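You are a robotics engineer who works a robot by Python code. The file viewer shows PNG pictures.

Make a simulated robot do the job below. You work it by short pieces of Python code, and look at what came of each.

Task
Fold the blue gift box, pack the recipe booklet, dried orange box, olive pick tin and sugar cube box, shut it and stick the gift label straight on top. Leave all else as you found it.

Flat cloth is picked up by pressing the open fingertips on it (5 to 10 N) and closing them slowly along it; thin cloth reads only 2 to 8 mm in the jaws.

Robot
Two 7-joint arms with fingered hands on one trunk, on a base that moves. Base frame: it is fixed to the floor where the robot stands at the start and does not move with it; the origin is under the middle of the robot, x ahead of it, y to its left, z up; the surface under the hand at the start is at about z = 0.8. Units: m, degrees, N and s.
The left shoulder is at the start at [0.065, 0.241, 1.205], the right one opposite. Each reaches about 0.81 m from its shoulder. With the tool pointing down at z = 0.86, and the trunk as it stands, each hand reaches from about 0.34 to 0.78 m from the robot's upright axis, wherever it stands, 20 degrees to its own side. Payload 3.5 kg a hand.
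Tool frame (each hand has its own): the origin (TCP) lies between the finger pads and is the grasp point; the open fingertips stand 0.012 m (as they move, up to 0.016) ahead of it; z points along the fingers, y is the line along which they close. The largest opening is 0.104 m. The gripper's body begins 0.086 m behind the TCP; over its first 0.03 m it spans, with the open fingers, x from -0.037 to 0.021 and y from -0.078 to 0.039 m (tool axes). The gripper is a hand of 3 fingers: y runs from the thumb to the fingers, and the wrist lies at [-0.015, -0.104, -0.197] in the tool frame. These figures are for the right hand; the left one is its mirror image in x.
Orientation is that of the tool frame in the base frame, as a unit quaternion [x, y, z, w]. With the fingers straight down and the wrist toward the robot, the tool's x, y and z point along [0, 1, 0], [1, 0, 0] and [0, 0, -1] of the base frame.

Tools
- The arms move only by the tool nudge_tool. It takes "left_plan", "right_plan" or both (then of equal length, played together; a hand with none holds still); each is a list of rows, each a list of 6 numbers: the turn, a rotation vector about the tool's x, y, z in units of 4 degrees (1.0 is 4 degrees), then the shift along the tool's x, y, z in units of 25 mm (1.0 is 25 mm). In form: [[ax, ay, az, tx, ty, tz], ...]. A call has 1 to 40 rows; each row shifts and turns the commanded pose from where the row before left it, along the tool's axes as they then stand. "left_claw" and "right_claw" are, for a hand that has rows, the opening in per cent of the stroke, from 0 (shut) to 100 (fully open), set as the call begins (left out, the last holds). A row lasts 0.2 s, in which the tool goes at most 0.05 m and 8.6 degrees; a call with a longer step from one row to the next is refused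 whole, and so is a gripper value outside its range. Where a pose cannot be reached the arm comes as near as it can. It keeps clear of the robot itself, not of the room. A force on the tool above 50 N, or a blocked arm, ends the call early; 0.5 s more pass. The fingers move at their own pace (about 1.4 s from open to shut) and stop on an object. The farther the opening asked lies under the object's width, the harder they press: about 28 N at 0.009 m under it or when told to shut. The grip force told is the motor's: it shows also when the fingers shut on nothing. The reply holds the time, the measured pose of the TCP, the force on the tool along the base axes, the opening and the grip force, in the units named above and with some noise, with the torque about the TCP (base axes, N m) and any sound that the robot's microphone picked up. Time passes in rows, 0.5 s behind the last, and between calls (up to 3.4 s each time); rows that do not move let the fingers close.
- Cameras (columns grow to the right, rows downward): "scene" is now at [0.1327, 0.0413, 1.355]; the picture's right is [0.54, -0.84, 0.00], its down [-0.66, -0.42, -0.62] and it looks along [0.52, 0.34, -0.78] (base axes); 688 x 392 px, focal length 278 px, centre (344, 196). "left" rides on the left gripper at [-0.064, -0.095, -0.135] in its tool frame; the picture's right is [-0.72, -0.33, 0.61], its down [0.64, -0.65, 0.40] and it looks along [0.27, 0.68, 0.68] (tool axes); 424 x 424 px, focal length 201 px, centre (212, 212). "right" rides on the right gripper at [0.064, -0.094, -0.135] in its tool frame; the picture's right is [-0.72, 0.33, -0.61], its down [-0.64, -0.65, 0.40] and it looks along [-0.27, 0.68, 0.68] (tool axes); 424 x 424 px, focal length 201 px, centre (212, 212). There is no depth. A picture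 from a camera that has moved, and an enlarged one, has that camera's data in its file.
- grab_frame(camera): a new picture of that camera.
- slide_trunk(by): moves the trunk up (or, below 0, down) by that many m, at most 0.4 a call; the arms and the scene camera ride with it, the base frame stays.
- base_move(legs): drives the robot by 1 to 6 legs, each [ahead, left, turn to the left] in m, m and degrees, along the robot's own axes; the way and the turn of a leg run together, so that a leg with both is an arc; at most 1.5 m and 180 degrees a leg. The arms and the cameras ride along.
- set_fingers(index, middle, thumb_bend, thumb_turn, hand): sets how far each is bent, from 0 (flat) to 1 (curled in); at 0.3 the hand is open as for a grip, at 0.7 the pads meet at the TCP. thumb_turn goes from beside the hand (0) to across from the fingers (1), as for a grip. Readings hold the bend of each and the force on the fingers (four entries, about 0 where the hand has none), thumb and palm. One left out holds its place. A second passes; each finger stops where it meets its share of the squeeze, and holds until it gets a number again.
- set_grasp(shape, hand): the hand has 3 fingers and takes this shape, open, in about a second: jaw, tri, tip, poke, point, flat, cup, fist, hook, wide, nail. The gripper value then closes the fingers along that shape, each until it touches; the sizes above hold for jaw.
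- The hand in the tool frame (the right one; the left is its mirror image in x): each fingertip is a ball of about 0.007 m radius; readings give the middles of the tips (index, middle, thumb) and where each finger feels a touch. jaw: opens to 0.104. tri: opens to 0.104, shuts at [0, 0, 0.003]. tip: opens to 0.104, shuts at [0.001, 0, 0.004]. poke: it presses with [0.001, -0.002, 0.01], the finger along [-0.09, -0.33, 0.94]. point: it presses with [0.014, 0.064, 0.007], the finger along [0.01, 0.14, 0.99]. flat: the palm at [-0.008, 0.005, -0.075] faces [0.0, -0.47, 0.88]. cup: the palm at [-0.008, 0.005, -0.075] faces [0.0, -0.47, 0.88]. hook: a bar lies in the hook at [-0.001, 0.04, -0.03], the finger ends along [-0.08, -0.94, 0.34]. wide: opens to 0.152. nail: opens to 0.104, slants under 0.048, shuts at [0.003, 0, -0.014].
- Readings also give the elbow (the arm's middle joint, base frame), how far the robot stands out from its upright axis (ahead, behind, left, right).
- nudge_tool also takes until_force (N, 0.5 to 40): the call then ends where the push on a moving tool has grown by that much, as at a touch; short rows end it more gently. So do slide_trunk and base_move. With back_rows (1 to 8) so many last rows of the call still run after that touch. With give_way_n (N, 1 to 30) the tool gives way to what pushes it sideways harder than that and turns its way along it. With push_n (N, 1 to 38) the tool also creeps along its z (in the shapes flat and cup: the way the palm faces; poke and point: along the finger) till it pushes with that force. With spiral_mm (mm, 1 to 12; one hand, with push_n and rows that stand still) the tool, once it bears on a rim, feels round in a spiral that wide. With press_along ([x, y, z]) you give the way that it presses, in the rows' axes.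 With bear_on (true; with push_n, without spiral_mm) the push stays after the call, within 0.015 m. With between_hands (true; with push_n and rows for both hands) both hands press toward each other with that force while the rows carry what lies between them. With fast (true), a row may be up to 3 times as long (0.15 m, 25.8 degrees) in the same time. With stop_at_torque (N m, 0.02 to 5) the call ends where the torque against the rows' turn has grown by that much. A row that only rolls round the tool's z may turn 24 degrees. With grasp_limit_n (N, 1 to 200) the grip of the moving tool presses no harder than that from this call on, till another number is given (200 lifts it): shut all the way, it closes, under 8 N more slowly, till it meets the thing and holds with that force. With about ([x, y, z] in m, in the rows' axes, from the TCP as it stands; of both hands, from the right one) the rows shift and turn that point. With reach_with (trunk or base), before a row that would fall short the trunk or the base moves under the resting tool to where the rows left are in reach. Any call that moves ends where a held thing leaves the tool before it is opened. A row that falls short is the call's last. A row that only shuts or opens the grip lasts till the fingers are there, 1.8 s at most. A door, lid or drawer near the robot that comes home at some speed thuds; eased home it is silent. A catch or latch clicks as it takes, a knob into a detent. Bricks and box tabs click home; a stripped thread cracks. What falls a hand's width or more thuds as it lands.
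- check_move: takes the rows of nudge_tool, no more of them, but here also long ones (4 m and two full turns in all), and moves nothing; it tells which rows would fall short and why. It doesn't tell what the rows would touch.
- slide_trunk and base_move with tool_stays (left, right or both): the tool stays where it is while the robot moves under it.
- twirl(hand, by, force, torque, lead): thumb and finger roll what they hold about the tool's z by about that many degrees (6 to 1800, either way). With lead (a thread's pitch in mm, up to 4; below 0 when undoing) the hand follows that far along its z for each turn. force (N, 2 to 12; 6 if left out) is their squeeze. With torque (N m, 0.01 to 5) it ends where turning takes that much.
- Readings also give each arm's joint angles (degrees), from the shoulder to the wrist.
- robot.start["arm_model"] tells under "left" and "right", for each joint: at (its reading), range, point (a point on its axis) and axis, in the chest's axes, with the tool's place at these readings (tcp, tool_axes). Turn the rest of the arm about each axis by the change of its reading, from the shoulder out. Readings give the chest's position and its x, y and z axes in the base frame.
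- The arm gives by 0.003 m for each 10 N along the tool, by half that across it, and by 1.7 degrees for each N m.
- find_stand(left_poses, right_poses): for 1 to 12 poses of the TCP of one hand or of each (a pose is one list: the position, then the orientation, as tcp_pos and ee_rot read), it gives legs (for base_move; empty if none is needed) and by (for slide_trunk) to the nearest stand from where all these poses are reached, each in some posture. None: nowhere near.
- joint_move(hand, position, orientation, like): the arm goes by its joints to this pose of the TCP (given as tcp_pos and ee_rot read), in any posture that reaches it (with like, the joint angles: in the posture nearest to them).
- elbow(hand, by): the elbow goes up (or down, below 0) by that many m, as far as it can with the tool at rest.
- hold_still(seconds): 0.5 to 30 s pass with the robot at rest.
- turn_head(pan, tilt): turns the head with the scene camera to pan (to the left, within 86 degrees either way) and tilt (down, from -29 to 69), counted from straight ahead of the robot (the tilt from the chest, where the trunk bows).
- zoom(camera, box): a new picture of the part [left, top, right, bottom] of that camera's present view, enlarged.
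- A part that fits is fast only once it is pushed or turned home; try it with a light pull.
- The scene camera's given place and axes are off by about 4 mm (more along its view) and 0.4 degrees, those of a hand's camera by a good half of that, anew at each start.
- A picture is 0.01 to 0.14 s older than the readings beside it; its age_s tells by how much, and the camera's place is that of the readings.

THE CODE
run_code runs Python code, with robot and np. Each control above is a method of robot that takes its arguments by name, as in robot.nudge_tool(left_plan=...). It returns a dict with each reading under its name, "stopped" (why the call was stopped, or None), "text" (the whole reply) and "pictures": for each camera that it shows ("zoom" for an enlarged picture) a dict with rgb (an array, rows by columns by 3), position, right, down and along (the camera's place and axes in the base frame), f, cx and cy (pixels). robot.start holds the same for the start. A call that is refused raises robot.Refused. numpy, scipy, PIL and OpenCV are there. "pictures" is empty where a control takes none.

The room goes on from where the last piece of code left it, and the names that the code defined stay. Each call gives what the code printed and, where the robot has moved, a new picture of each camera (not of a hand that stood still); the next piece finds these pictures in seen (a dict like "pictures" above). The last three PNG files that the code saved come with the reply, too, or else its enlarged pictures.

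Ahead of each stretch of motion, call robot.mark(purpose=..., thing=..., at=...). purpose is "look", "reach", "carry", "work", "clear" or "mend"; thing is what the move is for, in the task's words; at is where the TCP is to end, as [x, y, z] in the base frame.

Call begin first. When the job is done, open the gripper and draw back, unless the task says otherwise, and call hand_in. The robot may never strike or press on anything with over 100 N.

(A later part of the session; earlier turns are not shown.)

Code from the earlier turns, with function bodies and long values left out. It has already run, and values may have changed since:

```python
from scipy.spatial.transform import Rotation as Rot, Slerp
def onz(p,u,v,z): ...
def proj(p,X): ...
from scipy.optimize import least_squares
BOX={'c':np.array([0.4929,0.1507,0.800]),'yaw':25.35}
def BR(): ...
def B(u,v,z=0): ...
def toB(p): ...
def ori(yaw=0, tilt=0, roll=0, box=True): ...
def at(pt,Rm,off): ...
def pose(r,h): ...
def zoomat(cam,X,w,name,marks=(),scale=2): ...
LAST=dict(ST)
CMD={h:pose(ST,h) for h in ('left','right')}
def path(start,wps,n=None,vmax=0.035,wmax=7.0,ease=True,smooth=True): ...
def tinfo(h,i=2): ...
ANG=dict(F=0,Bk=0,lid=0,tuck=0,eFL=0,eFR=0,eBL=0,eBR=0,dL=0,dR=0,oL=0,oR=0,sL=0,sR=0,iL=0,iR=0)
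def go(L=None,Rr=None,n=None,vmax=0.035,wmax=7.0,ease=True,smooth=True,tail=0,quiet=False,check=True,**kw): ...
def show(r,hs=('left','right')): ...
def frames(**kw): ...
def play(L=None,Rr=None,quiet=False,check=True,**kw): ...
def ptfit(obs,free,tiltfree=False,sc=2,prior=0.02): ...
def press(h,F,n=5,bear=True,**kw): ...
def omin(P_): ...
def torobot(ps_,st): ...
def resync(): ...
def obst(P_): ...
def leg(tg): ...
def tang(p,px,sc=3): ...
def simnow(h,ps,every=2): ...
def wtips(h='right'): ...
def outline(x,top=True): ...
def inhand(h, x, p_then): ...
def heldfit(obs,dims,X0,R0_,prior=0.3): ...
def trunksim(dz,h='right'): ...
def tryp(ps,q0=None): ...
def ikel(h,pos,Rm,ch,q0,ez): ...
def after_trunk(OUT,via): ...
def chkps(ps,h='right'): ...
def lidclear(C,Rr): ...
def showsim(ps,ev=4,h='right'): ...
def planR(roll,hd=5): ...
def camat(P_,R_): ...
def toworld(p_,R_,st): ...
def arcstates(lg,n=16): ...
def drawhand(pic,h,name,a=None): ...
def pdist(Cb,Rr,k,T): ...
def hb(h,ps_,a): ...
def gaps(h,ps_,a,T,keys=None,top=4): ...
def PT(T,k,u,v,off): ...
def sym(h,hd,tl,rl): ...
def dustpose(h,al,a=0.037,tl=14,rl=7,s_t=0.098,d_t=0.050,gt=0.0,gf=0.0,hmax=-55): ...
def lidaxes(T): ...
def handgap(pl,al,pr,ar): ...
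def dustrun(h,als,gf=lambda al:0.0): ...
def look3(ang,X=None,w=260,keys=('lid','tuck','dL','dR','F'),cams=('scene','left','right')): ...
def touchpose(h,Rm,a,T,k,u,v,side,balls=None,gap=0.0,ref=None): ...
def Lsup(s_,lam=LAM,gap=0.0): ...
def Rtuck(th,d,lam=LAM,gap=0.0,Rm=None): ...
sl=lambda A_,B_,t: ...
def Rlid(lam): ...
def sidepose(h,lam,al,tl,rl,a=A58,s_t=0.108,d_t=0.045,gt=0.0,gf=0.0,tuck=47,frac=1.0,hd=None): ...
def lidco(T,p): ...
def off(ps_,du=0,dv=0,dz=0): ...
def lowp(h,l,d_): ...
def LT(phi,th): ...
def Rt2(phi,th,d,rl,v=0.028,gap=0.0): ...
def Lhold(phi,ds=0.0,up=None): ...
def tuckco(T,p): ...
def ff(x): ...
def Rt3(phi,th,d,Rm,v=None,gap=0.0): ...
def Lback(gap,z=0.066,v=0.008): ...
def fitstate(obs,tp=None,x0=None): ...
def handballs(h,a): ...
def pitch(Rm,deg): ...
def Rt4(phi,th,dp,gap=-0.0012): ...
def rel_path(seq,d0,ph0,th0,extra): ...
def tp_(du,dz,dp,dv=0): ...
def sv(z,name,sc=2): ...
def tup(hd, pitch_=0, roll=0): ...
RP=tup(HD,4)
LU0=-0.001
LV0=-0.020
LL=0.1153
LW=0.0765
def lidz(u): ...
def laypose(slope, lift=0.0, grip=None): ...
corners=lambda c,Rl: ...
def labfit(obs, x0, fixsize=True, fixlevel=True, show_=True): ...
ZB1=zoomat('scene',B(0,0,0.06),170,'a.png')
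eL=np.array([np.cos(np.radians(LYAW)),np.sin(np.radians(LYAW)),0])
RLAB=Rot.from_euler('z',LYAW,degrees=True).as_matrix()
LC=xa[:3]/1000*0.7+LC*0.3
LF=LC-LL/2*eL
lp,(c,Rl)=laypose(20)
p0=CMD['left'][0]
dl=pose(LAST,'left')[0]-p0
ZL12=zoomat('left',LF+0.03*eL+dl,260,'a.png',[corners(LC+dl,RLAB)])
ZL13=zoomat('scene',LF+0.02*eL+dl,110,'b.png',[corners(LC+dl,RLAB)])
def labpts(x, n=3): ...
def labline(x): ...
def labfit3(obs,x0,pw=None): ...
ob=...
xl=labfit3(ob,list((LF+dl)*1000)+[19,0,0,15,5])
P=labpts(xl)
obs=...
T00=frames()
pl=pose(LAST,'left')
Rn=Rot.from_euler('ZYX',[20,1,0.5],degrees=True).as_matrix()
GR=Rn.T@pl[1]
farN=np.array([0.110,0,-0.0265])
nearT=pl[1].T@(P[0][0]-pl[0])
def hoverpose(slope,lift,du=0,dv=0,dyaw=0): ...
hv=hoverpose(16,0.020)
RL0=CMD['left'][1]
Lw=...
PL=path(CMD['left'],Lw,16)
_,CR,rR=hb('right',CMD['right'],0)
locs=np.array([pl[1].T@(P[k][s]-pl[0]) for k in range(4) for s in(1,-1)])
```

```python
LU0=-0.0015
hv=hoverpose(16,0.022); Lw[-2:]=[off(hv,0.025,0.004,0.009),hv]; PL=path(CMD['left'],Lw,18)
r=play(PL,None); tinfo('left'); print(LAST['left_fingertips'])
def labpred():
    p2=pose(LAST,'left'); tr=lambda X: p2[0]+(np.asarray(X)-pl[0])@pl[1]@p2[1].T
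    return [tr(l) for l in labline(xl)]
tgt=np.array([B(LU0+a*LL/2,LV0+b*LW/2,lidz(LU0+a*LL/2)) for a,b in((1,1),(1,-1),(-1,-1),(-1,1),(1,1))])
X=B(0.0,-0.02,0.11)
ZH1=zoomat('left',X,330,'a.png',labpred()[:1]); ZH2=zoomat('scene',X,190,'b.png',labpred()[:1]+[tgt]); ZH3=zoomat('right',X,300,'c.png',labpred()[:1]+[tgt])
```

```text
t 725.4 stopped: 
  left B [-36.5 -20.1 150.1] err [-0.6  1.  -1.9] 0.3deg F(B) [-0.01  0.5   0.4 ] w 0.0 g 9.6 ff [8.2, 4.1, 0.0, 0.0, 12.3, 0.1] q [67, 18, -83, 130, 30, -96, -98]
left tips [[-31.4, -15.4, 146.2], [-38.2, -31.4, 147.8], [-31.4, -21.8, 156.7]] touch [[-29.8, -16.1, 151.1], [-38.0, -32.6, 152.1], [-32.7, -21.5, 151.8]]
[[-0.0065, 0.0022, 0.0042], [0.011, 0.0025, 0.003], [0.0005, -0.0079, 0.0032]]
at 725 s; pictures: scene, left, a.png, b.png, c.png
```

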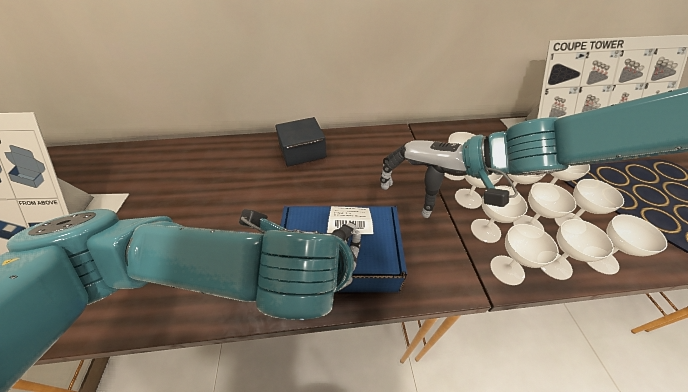

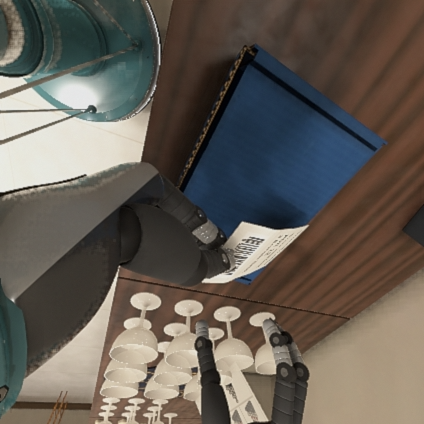

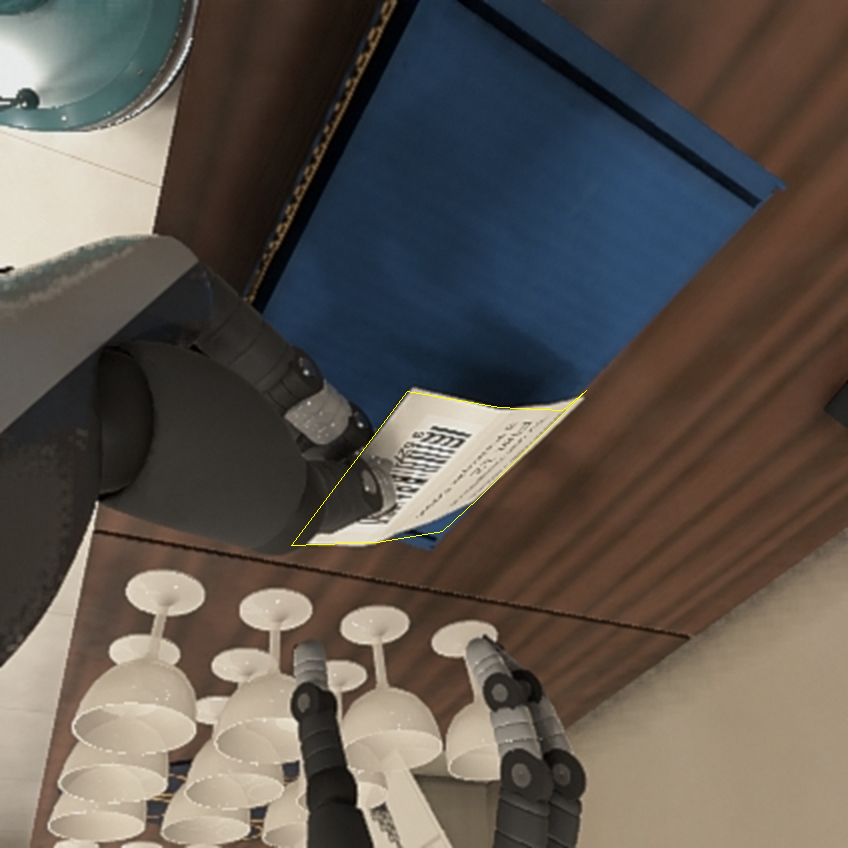

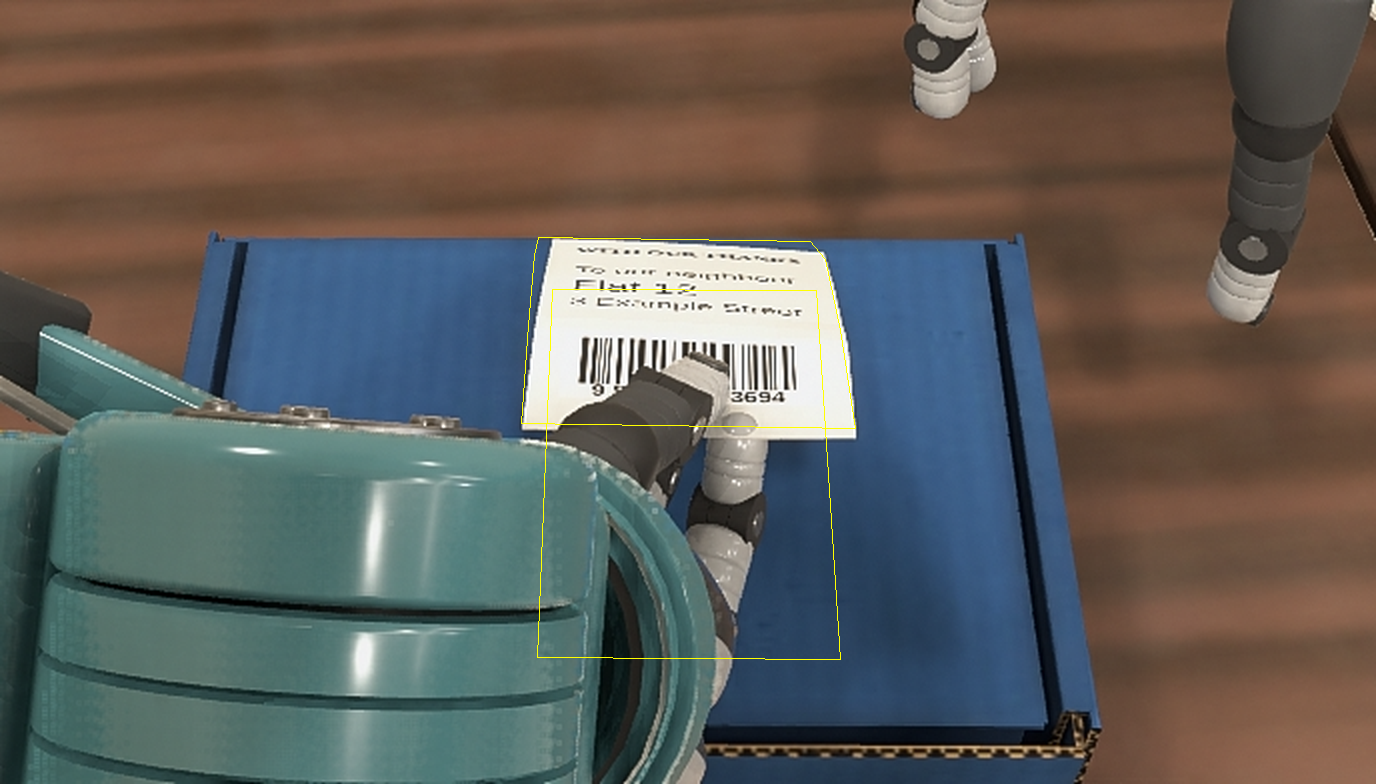

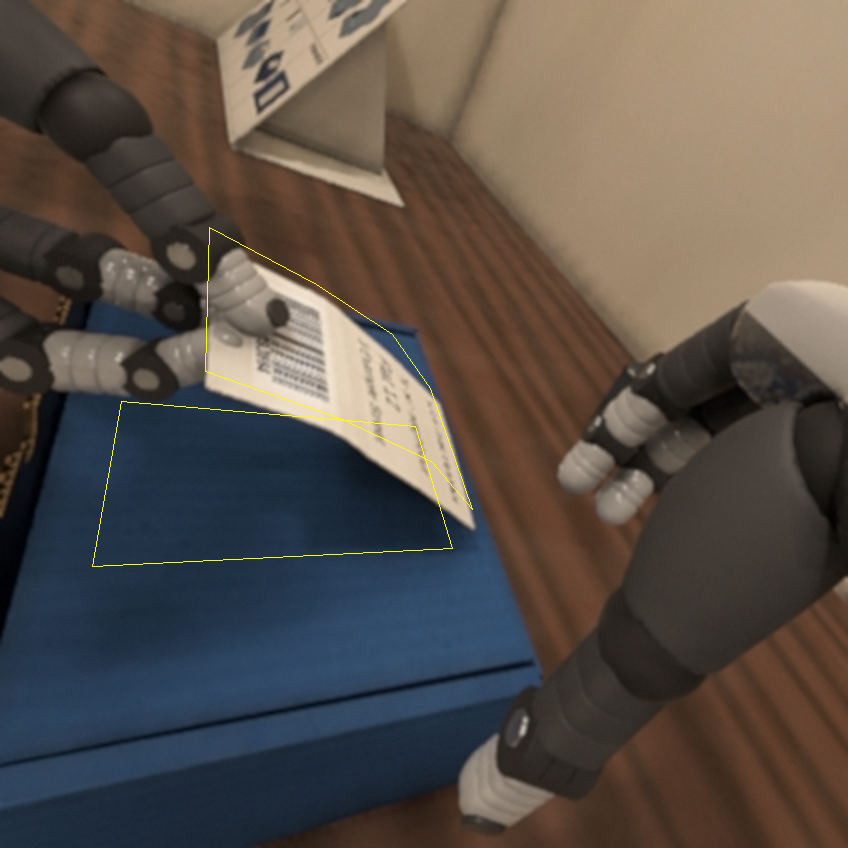

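```python
ZH4=zoomat('scene',B(0.01,-0.02,0.13),100,'a.png'); ZH5=zoomat('left',B(0.01,-0.02,0.13),150,'b.png'); ZH6=zoomat('right',B(0.02,-0.03,0.12),170,'c.png')
```

```text
at 725 s; pictures: a.png, b.png, c.png
```

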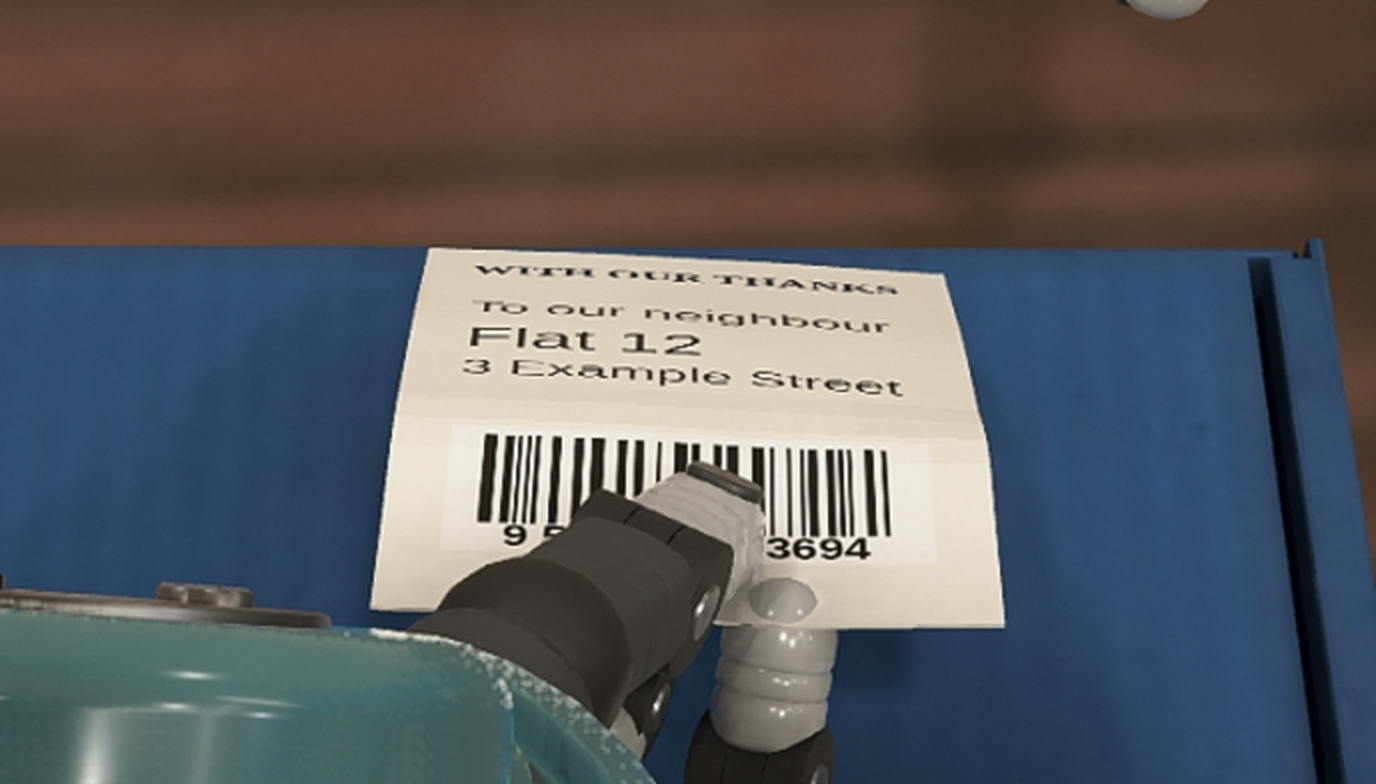

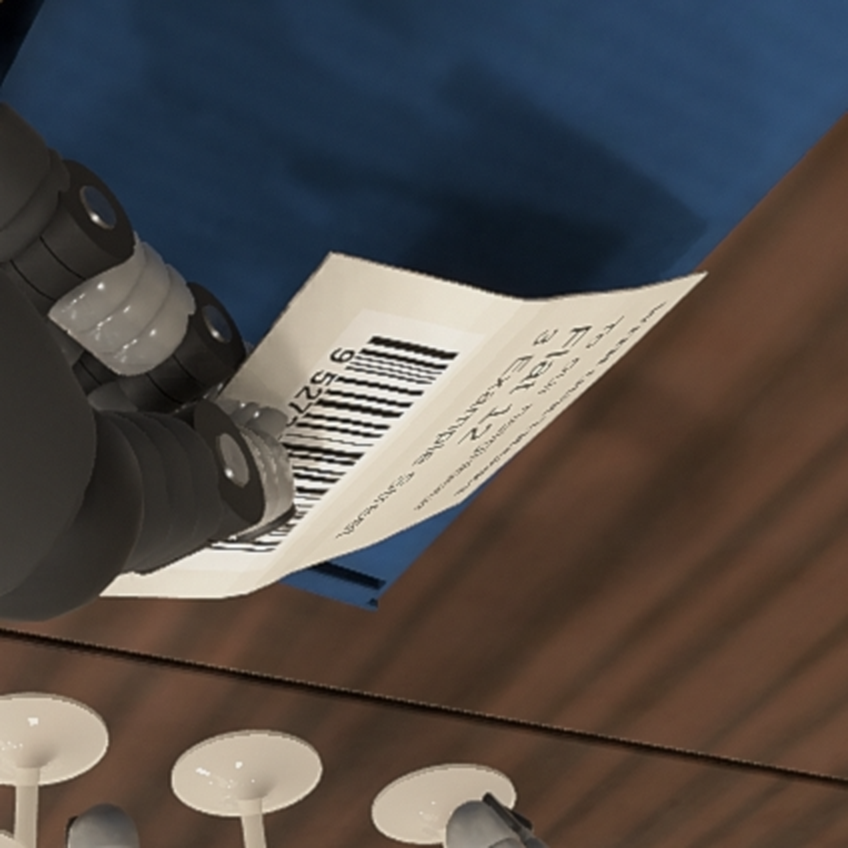

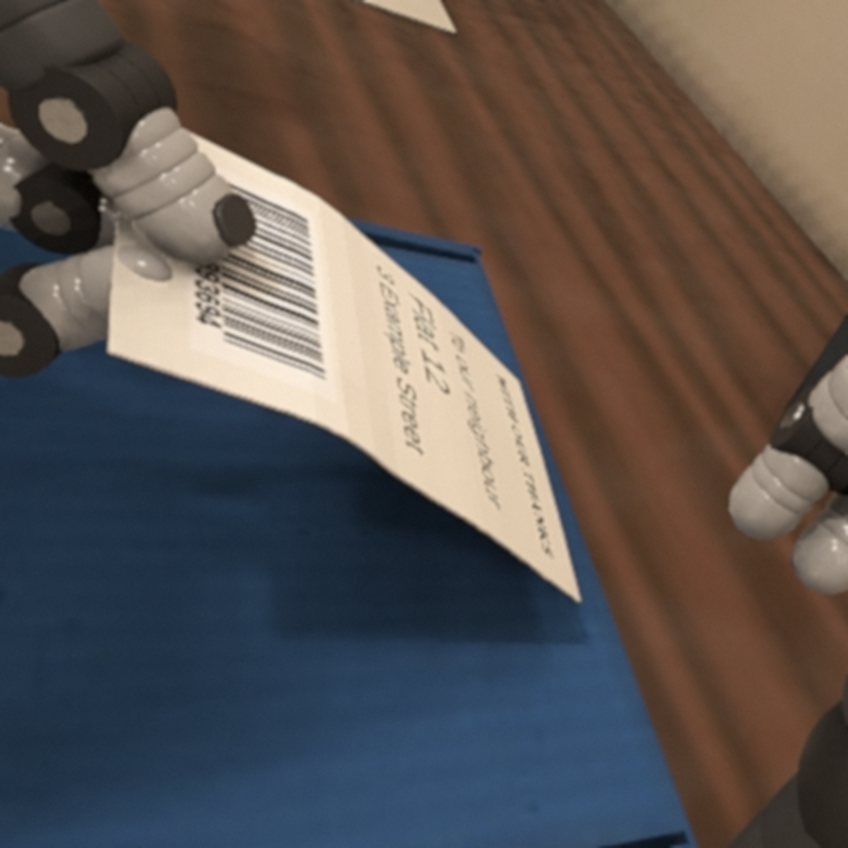

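```python
for z,pts in((ZH6,[((.156,.1083),(474,260)),((.156,-.1083),(684,832))]),(ZH4,[((.156,-.1083),(1248,257))]),(ZH5,[((.156,-.1083),(385,583))]),(ZH1,[((.156,.1083),(756,209))])):
    print([np.round(proj(z,PT(T00,'lid',u,v,0.0015))*2-np.array(px),1) for (u,v),px in pts])
dR=np.mean([proj(ZH6,PT(T00,'lid',.156,v,0.0015))*2-np.array(px) for v,px in((.1083,(474,260)),(-.1083,(684,832)))],0)
ob=[(ZH4,0,1,(370,609),1),(ZH4,0,-1,(1005,628),1),(ZH4,3,1,(429,248),1),(ZH4,3,-1,(944,274),1),(ZH4,1,-1,(986,436),.3),
(ZH5,0,1,(330,252),.7),(ZH5,1,1,(522,299),.3),(ZH5,3,1,(708,271),.7),(ZH5,1,-1,(240,597),.2)]
obR=[(ZH6,0,-1,np.array((108,352))+dR,.4),(ZH6,1,-1,np.array((343,436))+dR,.2),(ZH6,3,-1,np.array((581,602))+dR,.4),(ZH6,3,1,np.array((519,381))+dR,.4)]
p2=pose(LAST,'left'); xin=list((p2[0]+p2[1]@nearT)*1000)+[-2,16,0,20,3]
for o in(ob,ob+obR):
    xl2=labfit3(o,xin); P2=labpts(xl2)
    for k in(0,1,3): print(k,[np.round(toB(P2[k][s])*1000,1).tolist() for s in(1,-1)])
print(BOX)
```

```text
[array([-0.8, -4.9]), array([ -7.7, -17. ])]
[array([-1.1, -2.9])]
[array([-3.2, -3.6])]
[array([-5.9, -0.5])]
[ 418.5 -131.6  954.4   -2.5   15.4    1.6    7.2   23.7] [ 1. -7. -2.  2. -0.  0. -0. -3. -0. -0. -3. -0. -0.  0. -7. -2.  1. -2.]
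0 [[-41.5, 19.2, 155.4], [-43.9, -57.2, 153.4]]
1 [[-4.4, 18.3, 145.2], [-6.8, -58.1, 143.2]]
3 [[57.6, 17.5, 102.7], [55.2, -59.0, 100.7]]
[ 418.9 -131.7  953.9   -2.4   15.5    1.6   10.7   16.6] [ 2. -8. -2.  1.  1. -0. -1. -4. -0. -0. -2. -1.  0. -0. -6. -3.  1. -2.
 -3.  0.  1. -0. -1. -1. -2.  1.]
0 [[-41.0, 19.1, 154.9], [-43.4, -57.3, 152.9]]
1 [[-4.0, 18.2, 144.6], [-6.4, -58.2, 142.6]]
3 [[58.7, 17.4, 101.6], [56.3, -59.0, 99.5]]
{'c': array([ 0.46152262, -0.11339917,  0.8       ]), 'yaw': np.float64(-1.0873419497136005)}
at 725 s; pictures: none, as the robot has not moved
```

```python
farc=B(0.0570,-0.0207,0.1010); pm=pose(LAST,'left')
dRm=BR()@Rot.from_euler('ZX',[1.4,-1.6],degrees=True).as_matrix()@BR().T
tfar=B(LU0+LL/2,LV0,lidz(LU0+LL/2)+0.004)
newp=(tfar+dRm@(pm[0]-farc),dRm@pm[1]); cmdp=(newp[0]+(CMD['left'][0]-pm[0])*0.7,dRm@CMD['left'][1])
print(np.round(toB(cmdp[0]),4),gaps('left',cmdp,0.006,T00,top=2))
r=go([cmdp],None,n=5); tinfo('left')
ZH4=zoomat('scene',B(0.01,-0.02,0.11),100,'a.png',[tgt]); ZH5=zoomat('left',B(0.01,-0.02,0.11),150,'b.png'); ZH6=zoomat('right',B(0.02,-0.03,0.10),170,'c.png')
```

```text
[-0.037  -0.021   0.1358] [(np.float64(17.8), 'F', 'm2', 'in'), (np.float64(19.0), 'lid', 'm2', 'out')]
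t 726.6 stopped: 
  left B [-37.8 -21.2 132.4] err [-0.9 -0.2 -3.4] 0.5deg F(B) [-0.69 -0.51 -0.7 ] w 0.0 g 9.8 ff [8.3, 3.7, 0.0, 0.1, 12.1, 0.1] q [65, 19, -85, 129, 26, -94, -97]
left tips [[-33.4, -17.9, 128.7], [-40.0, -33.5, 130.9], [-32.7, -22.6, 139.1]] touch [[-32.3, -18.0, 132.6], [-38.5, -33.1, 134.5], [-34.5, -22.0, 134.3]]
at 727 s; pictures: scene, left, a.png, b.png, c.png
```

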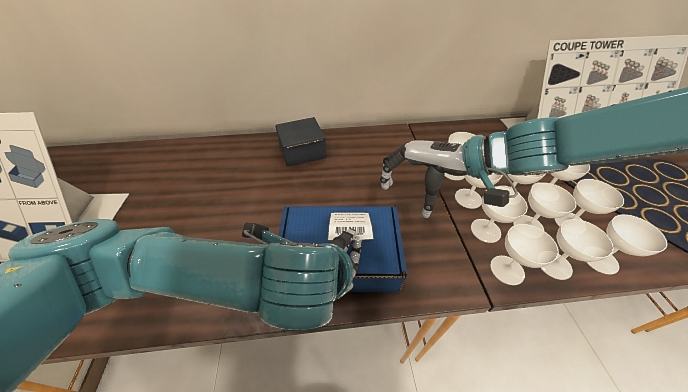

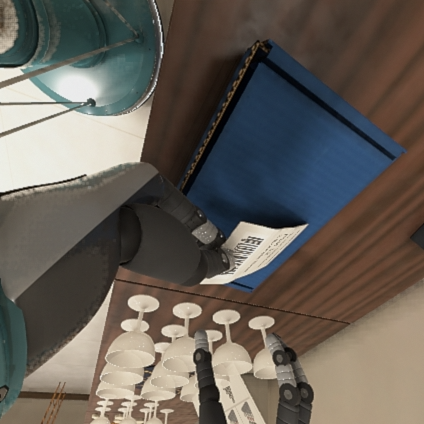

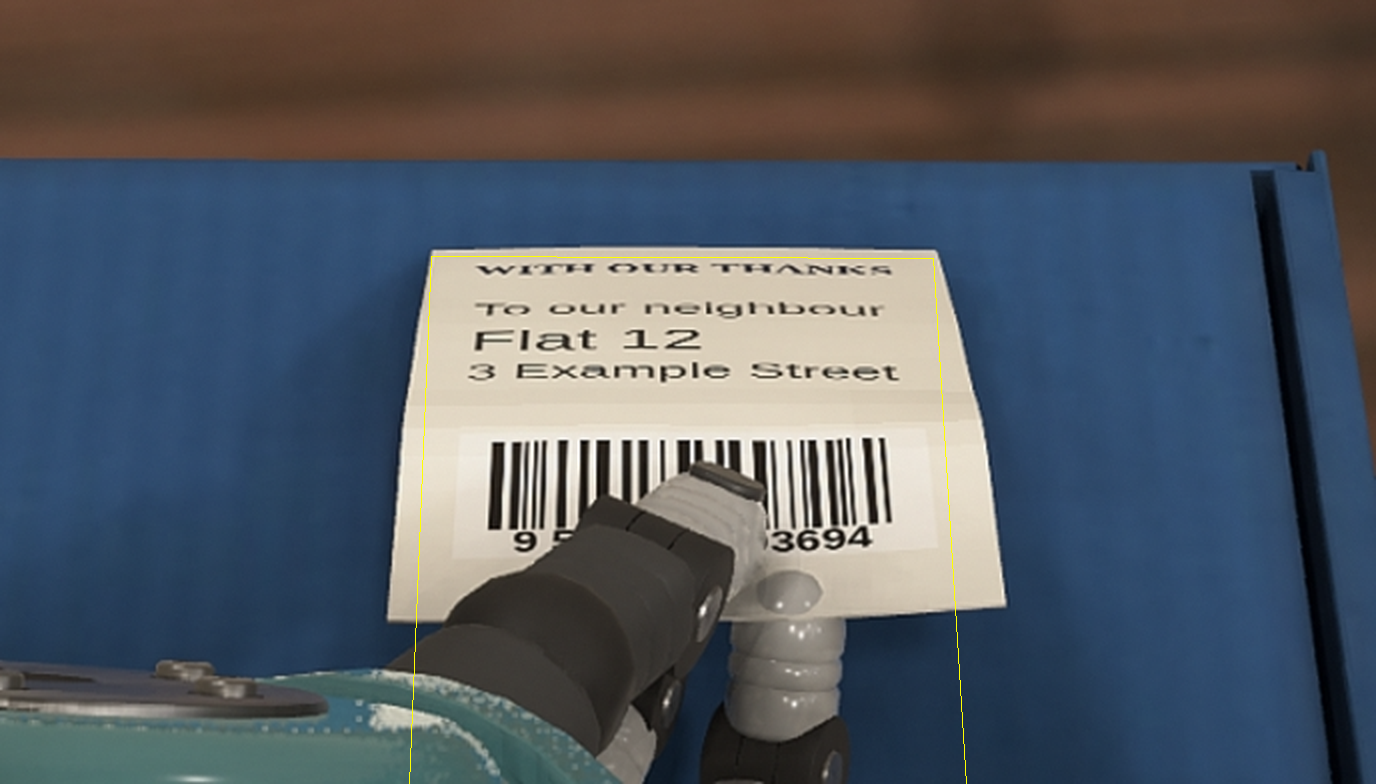

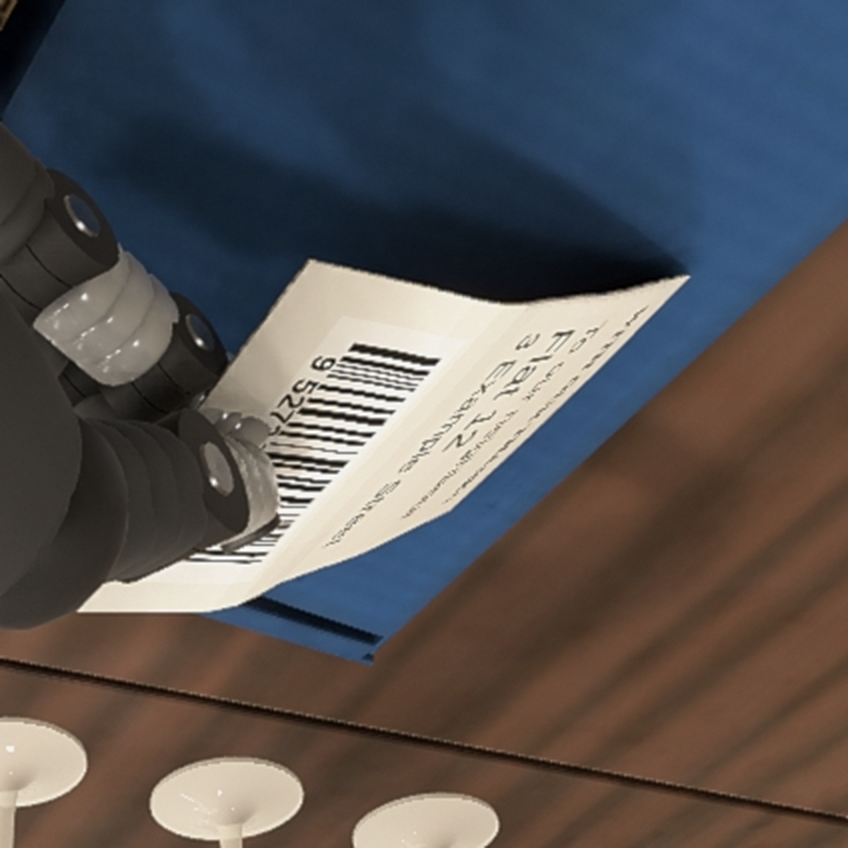

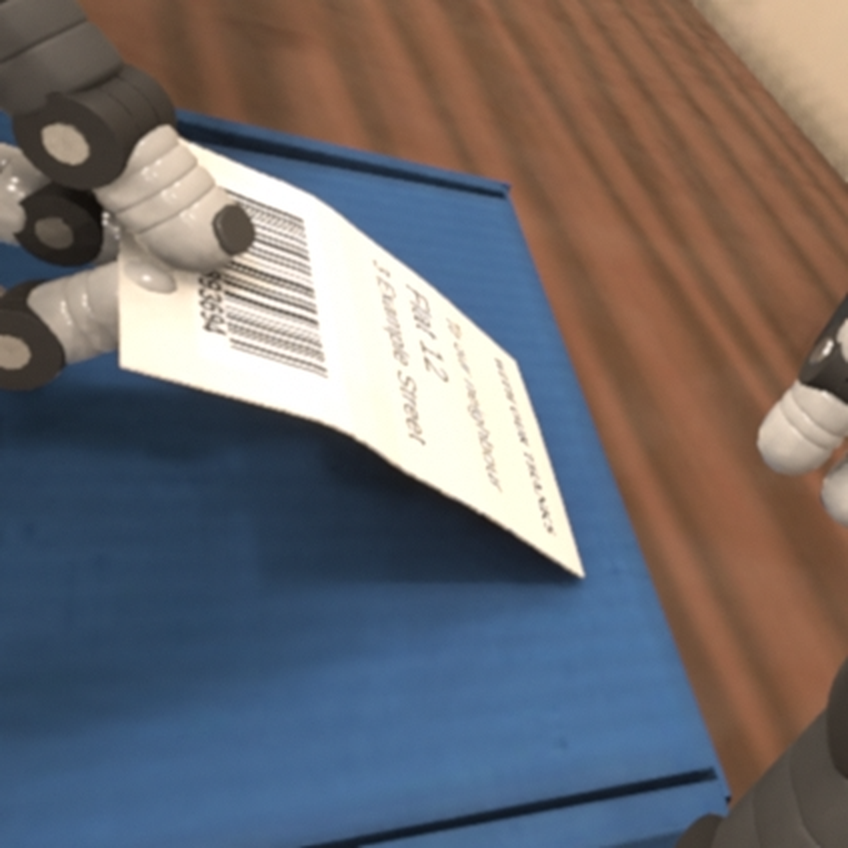

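```python
dR=np.mean([proj(ZH6,PT(T00,'lid',.156,v,0.0015))*2-np.array(px) for v,px in((.1083,(503,195)),(-.1083,(714,772)))],0)
ob=[(ZH4,0,1,(387,620),1),(ZH4,0,-1,(1007,605),1),(ZH4,3,1,(432,250),1),(ZH4,3,-1,(936,250),1),(ZH5,0,1,(310,259),.7),(ZH5,3,1,(690,276),.7),(ZH5,0,-1,(77,611),.3),
(ZH6,0,-1,np.array((119,368))+dR,.4),(ZH6,3,-1,np.array((584,578))+dR,.4),(ZH6,3,1,np.array((516,360))+dR,.4),(ZH5,1,1,(500,303),.3)]
p2=pose(LAST,'left'); xin=list((p2[0]+p2[1]@nearT)*1000)+[-1,16,0,20,3]
xl3=labfit3(ob,xin); P3_=labpts(xl3)
for k in(0,3): print(k,[np.round(toB(P3_[k][s])*1000,1).tolist() for s in(1,-1)])
print(LAST['right_fingertips'],LAST['right_bend'],LAST['chest position'])
def thumbmodel():
    t=np.array(LAST['right_fingertips'][2]); return [(t,0.0068),(t+[-.003,-.005,.006],.0012),(t+[.003,-.005,.006],.0012)]
def pinpose(Rm,pt,nrm,gap=0):
    c=[(-(Rm@b)@nrm+r_,b,r_) for b,r_ in thumbmodel()]; k=int(np.argmax([x[0] for x in c])); _,b,r_=c[k]
    print('contact by',['pad','nail0','nail1'][k],np.round([x[0]*1000 for x in c],1))
    return at(pt+nrm*(r_+gap),Rm,b)
slp=np.radians(24); nrm=BR()@np.array([np.sin(slp),0,np.cos(slp)]); ptp=B(LU0+LL/2-0.011*np.cos(slp),LV0,lidz(0.056)+0.011*np.sin(slp))
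for tl in(20,14,8):
    Rm=ori(55,tl,14); pp=pinpose(Rm,ptp,nrm); pinpose(Rm,ptp,np.array([0,0,1.])); print(tl,np.round(toB(pp[0]),3),round(handgap(CMD['left'],0.006,pp,0)*1000),np.round(hb('right',pp,0)[1][[0,5,10]],3).tolist())
```

```text
[ 4.171e+02 -1.328e+02  9.377e+02 -8.000e-01  1.780e+01 -1.400e+00
  2.700e+00  2.550e+01] [ 2. -1. -0.  2.  0.  3.  1. -7.  4.  2.  2. -2. -5. -2. -3. -1. -1. -2.
 -3.  1.  2. -1.]
0 [[-44.5, 18.0, 136.8], [-43.6, -58.4, 138.7]]
3 [[54.8, 18.0, 84.0], [55.8, -58.5, 85.8]]
[[0.0059, 0.0201, 0.0036], [-0.0116, 0.0197, 0.0037], [-0.0048, -0.0689, -0.0024]] [0.61, 0.6, 0.15, 1.0] [0.0501, -0.1176, 1.196]
contact by nail1 [42.2 44.  44.6]
contact by nail0 [28.6 30.9 29.4]
20 [0.09  0.033 0.115] 46 [[0.097, 0.052, 0.12], [0.111, 0.043, 0.116], [0.053, -0.022, 0.093]]
contact by nail1 [35.9 37.6 38.2]
contact by nail0 [21.9 23.8 22.4]
14 [0.09  0.036 0.108] 50 [[0.097, 0.056, 0.111], [0.111, 0.046, 0.106], [0.053, -0.022, 0.093]]
contact by nail1 [29.3 30.8 31.4]
contact by nail0 [15.  16.5 15.1]
8 [0.09  0.039 0.101] 55 [[0.096, 0.059, 0.101], [0.11, 0.049, 0.097], [0.054, -0.021, 0.093]]
at 727 s; pictures: none, as the robot has not moved
```

```python
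RPIN=ori(55,14,12); pp=pinpose(RPIN,ptp,nrm)
PR=path(CMD['right'],[off(pp,0.012,-0.05,0.035),off(pp,0.002,0,0.009)],10)
PL=path(CMD['left'],[off(CMD['left'],-0.0015,0,-0.0045),off(CMD['left'],-0.0035,0,-0.008)],10)
print(min(handgap(a_,0.006,b_,0) for a_,b_ in zip(PL,PR)), gaps('left',off(pose(LAST,'left'),-0.0035,0,-0.008),0.006,T00,top=2))
robot.mark(purpose='carry',thing='gift label (lay it on the lid and hold its far end)',at=[float(x) for x in pp[0]])
r=play(PL,PR); tinfo('left'); tinfo('right')
ZH4=zoomat('scene',B(0.01,-0.02,0.11),100,'a.png',[tgt]); ZH5=zoomat('left',B(0.02,-0.02,0.10),150,'b.png'); ZH6=zoomat('right',B(0.03,-0.02,0.095),250,'c.png')
```

```text
contact by nail1 [35.7 37.2 38.1]
0.061185140040250226 [(np.float64(6.5), 'F', 'm2', 'out'), (np.float64(9.9), 'lid', 'm2', 'out')]
t 729.0 stopped: 
  left B [-39.6 -20.7 125. ] err [ 0.8  0.4 -2.8] 0.5deg F(B) [ 0.01 -0.6  -0.4 ] w 0.0 g 10.1 ff [8.2, 3.7, 0.0, 0.1, 12.0, 0.0] q [64, 19, -86, 129, 25, -93, -97]
  right B [ 93.2  37.8 117.1] err [ 1.8  1.3 -0.1] 0.3deg F(B) [-0.08 -0.8   0.8 ] w 0.0752 g 0.0 ff [0.0, 0.0, 0.1, 0.0, 0.0, 0.1] q [112, 10, -138, 83, 49, 6, 77]
left tips [[-35.2, -17.4, 121.3], [-41.8, -32.9, 123.5], [-34.5, -22.1, 131.6]] touch [[-34.0, -17.2, 125.1], [-41.0, -33.0, 126.7], [-36.4, -20.7, 127.3]]
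right tips [[100.5, 57.6, 119.6], [114.2, 47.4, 115.8], [55.7, -18.3, 102.1]] touch None
at 729 s; pictures: scene, right, left, a.png, b.png, c.png
```

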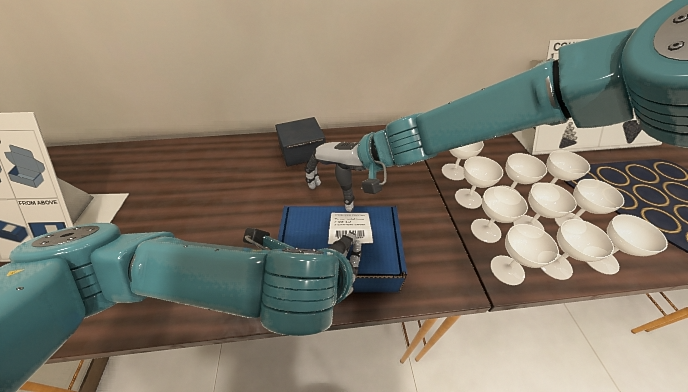

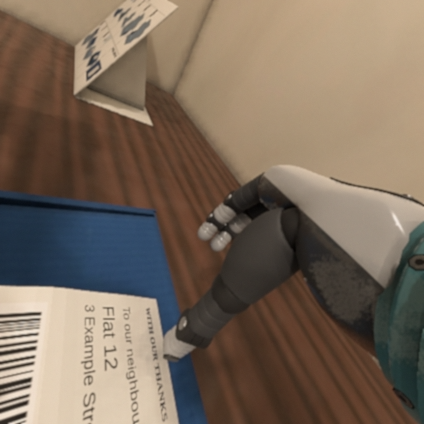

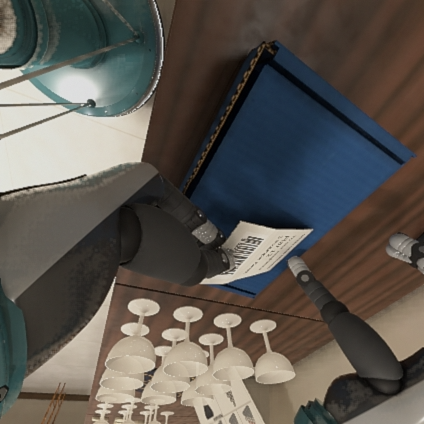

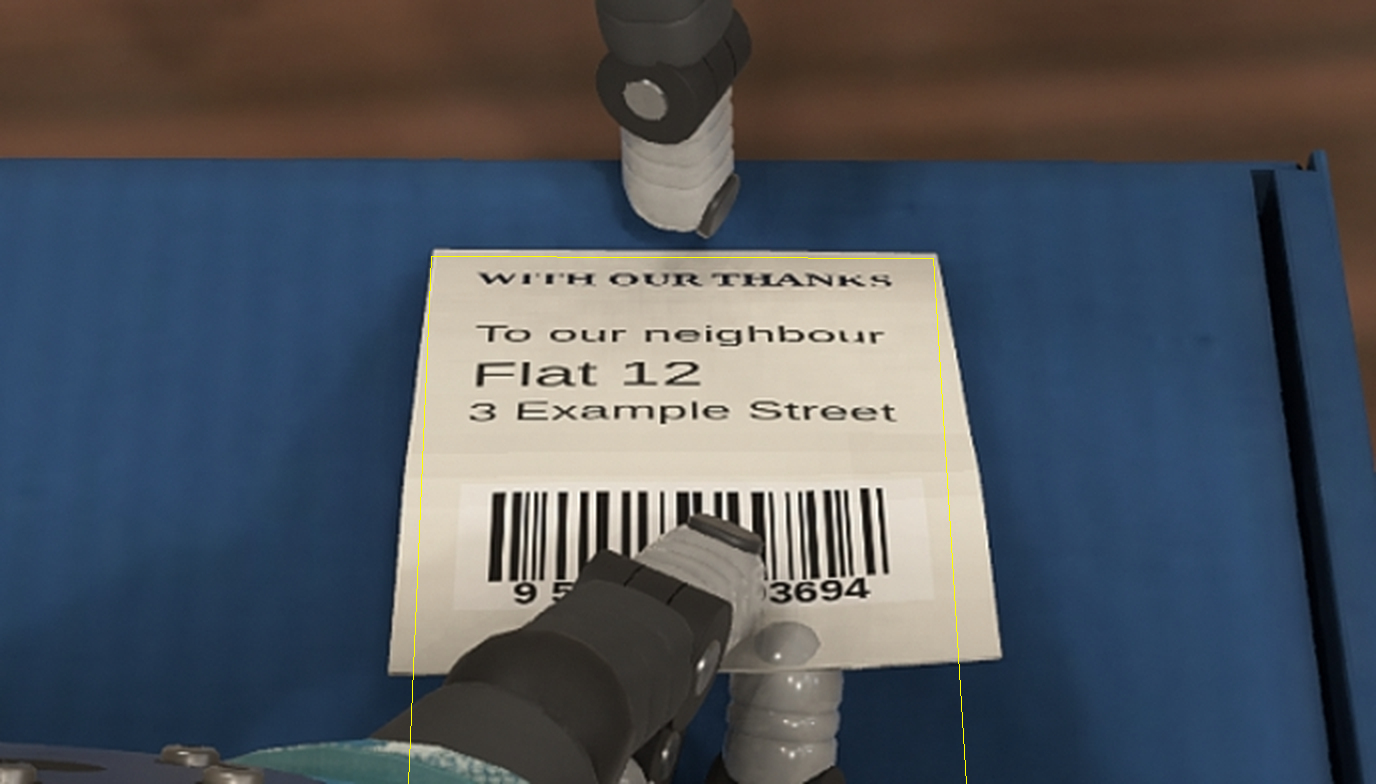

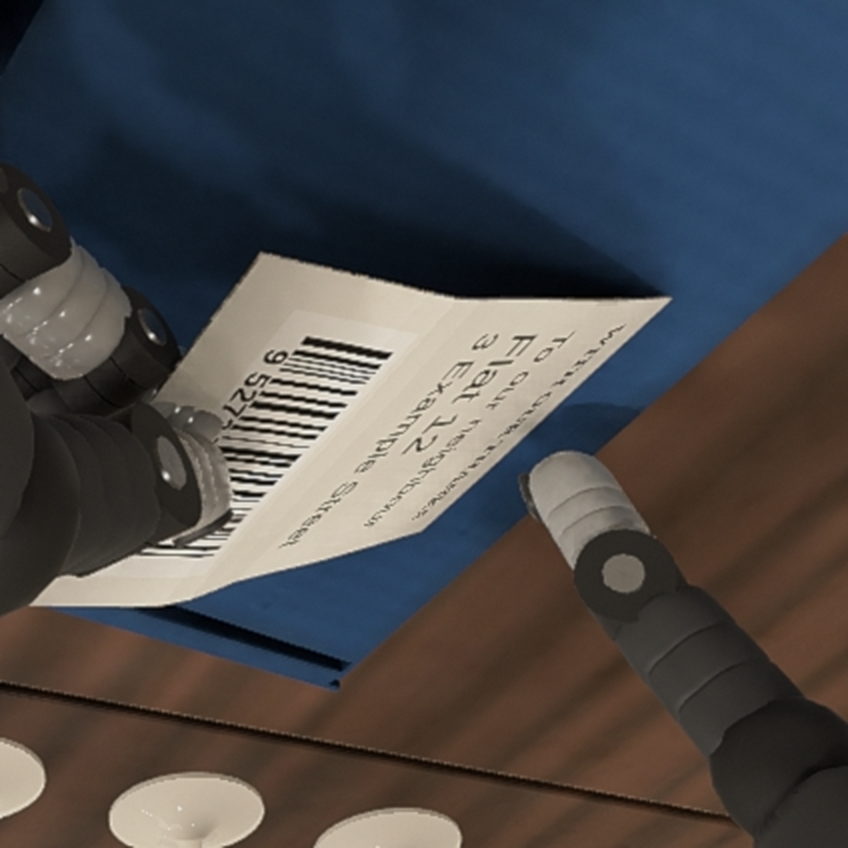

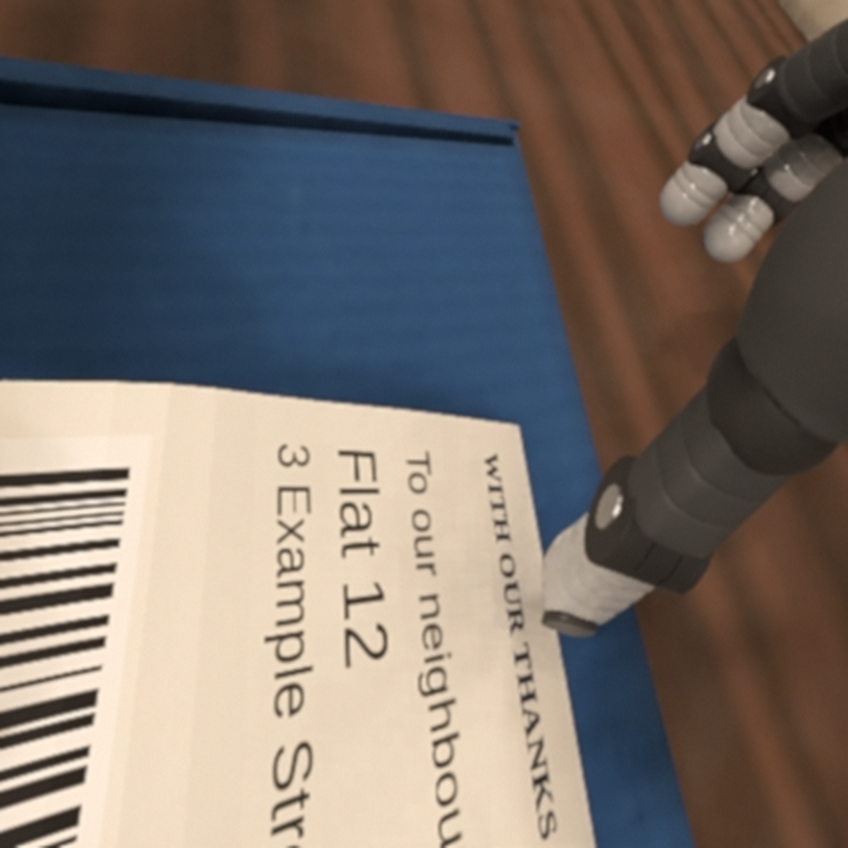

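```python
PR=[off(CMD['right'],-0.004,-0.001,-0.002),off(CMD['right'],-0.0075,-0.0015,-0.005)]+[off(CMD['right'],-0.008,-0.0015,-0.005-0.002*i) for i in range(1,7)]
robot.mark(purpose='work',thing='gift label (press its far end on the lid)',at=[float(x) for x in PR[3][0]])
r=play(None,PR,until_force=1.8); tinfo('right')
r=press('right',4,n=4)
show(r,['left'])
ZH4=zoomat('scene',B(0.01,-0.02,0.11),100,'a.png',[tgt]); ZH5=zoomat('left',B(0.02,-0.02,0.10),150,'b.png'); ZH6=zoomat('right',B(0.03,-0.02,0.095),250,'c.png')
```

```text
t 730.9 stopped: stopped in row 7 (right hand): the force on the tool changed by as much as was asked; the 
  right B [ 85.8  35.5 106.1] err [2.4 0.5 5.9] 0.3deg F(B) [-0.   0.2  0.8] w 0.0753 g 0.5 ff [0.0, 0.0, 0.0, 0.0, 0.8, 0.0] q [110, 12, -135, 84, 48, 3, 75]
right tips [[93.1, 55.3, 108.6], [106.8, 45.2, 104.8], [48.0, -22.0, 91.1]] touch [None, None, [45.7, -23.2, 84.5]]
t 731.9 stopped: 
  right B [ 84.3  36.2 104. ] err [0. 0. 0.] 0.0deg Fmean(B) [0.09 0.45 2.29] w 0.0755 g 1.5 ff [0.0, 0.1, 0.0, 0.1, 3.0, 0.0] q [110, 12, -135, 84, 48, 3, 75]
right tips [[91.6, 56.0, 106.5], [105.3, 45.8, 102.7], [46.4, -21.3, 89.1]] touch [None, None, [41.1, -24.2, 83.6]]
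t 731.9 stopped: 
  left B [-39.3 -20.8 124.9] err [ 1.1  0.3 -2.9] 0.5deg Fmean(B) [ 0.51 -0.1  -1.11] w 0.0 g 9.8 ff [8.4, 4.1, 0.1, 0.0, 11.4, 0.1] q [65, 19, -86, 128, 25, -93, -97]
at 732 s; pictures: scene, right, a.png, b.png, c.png
```

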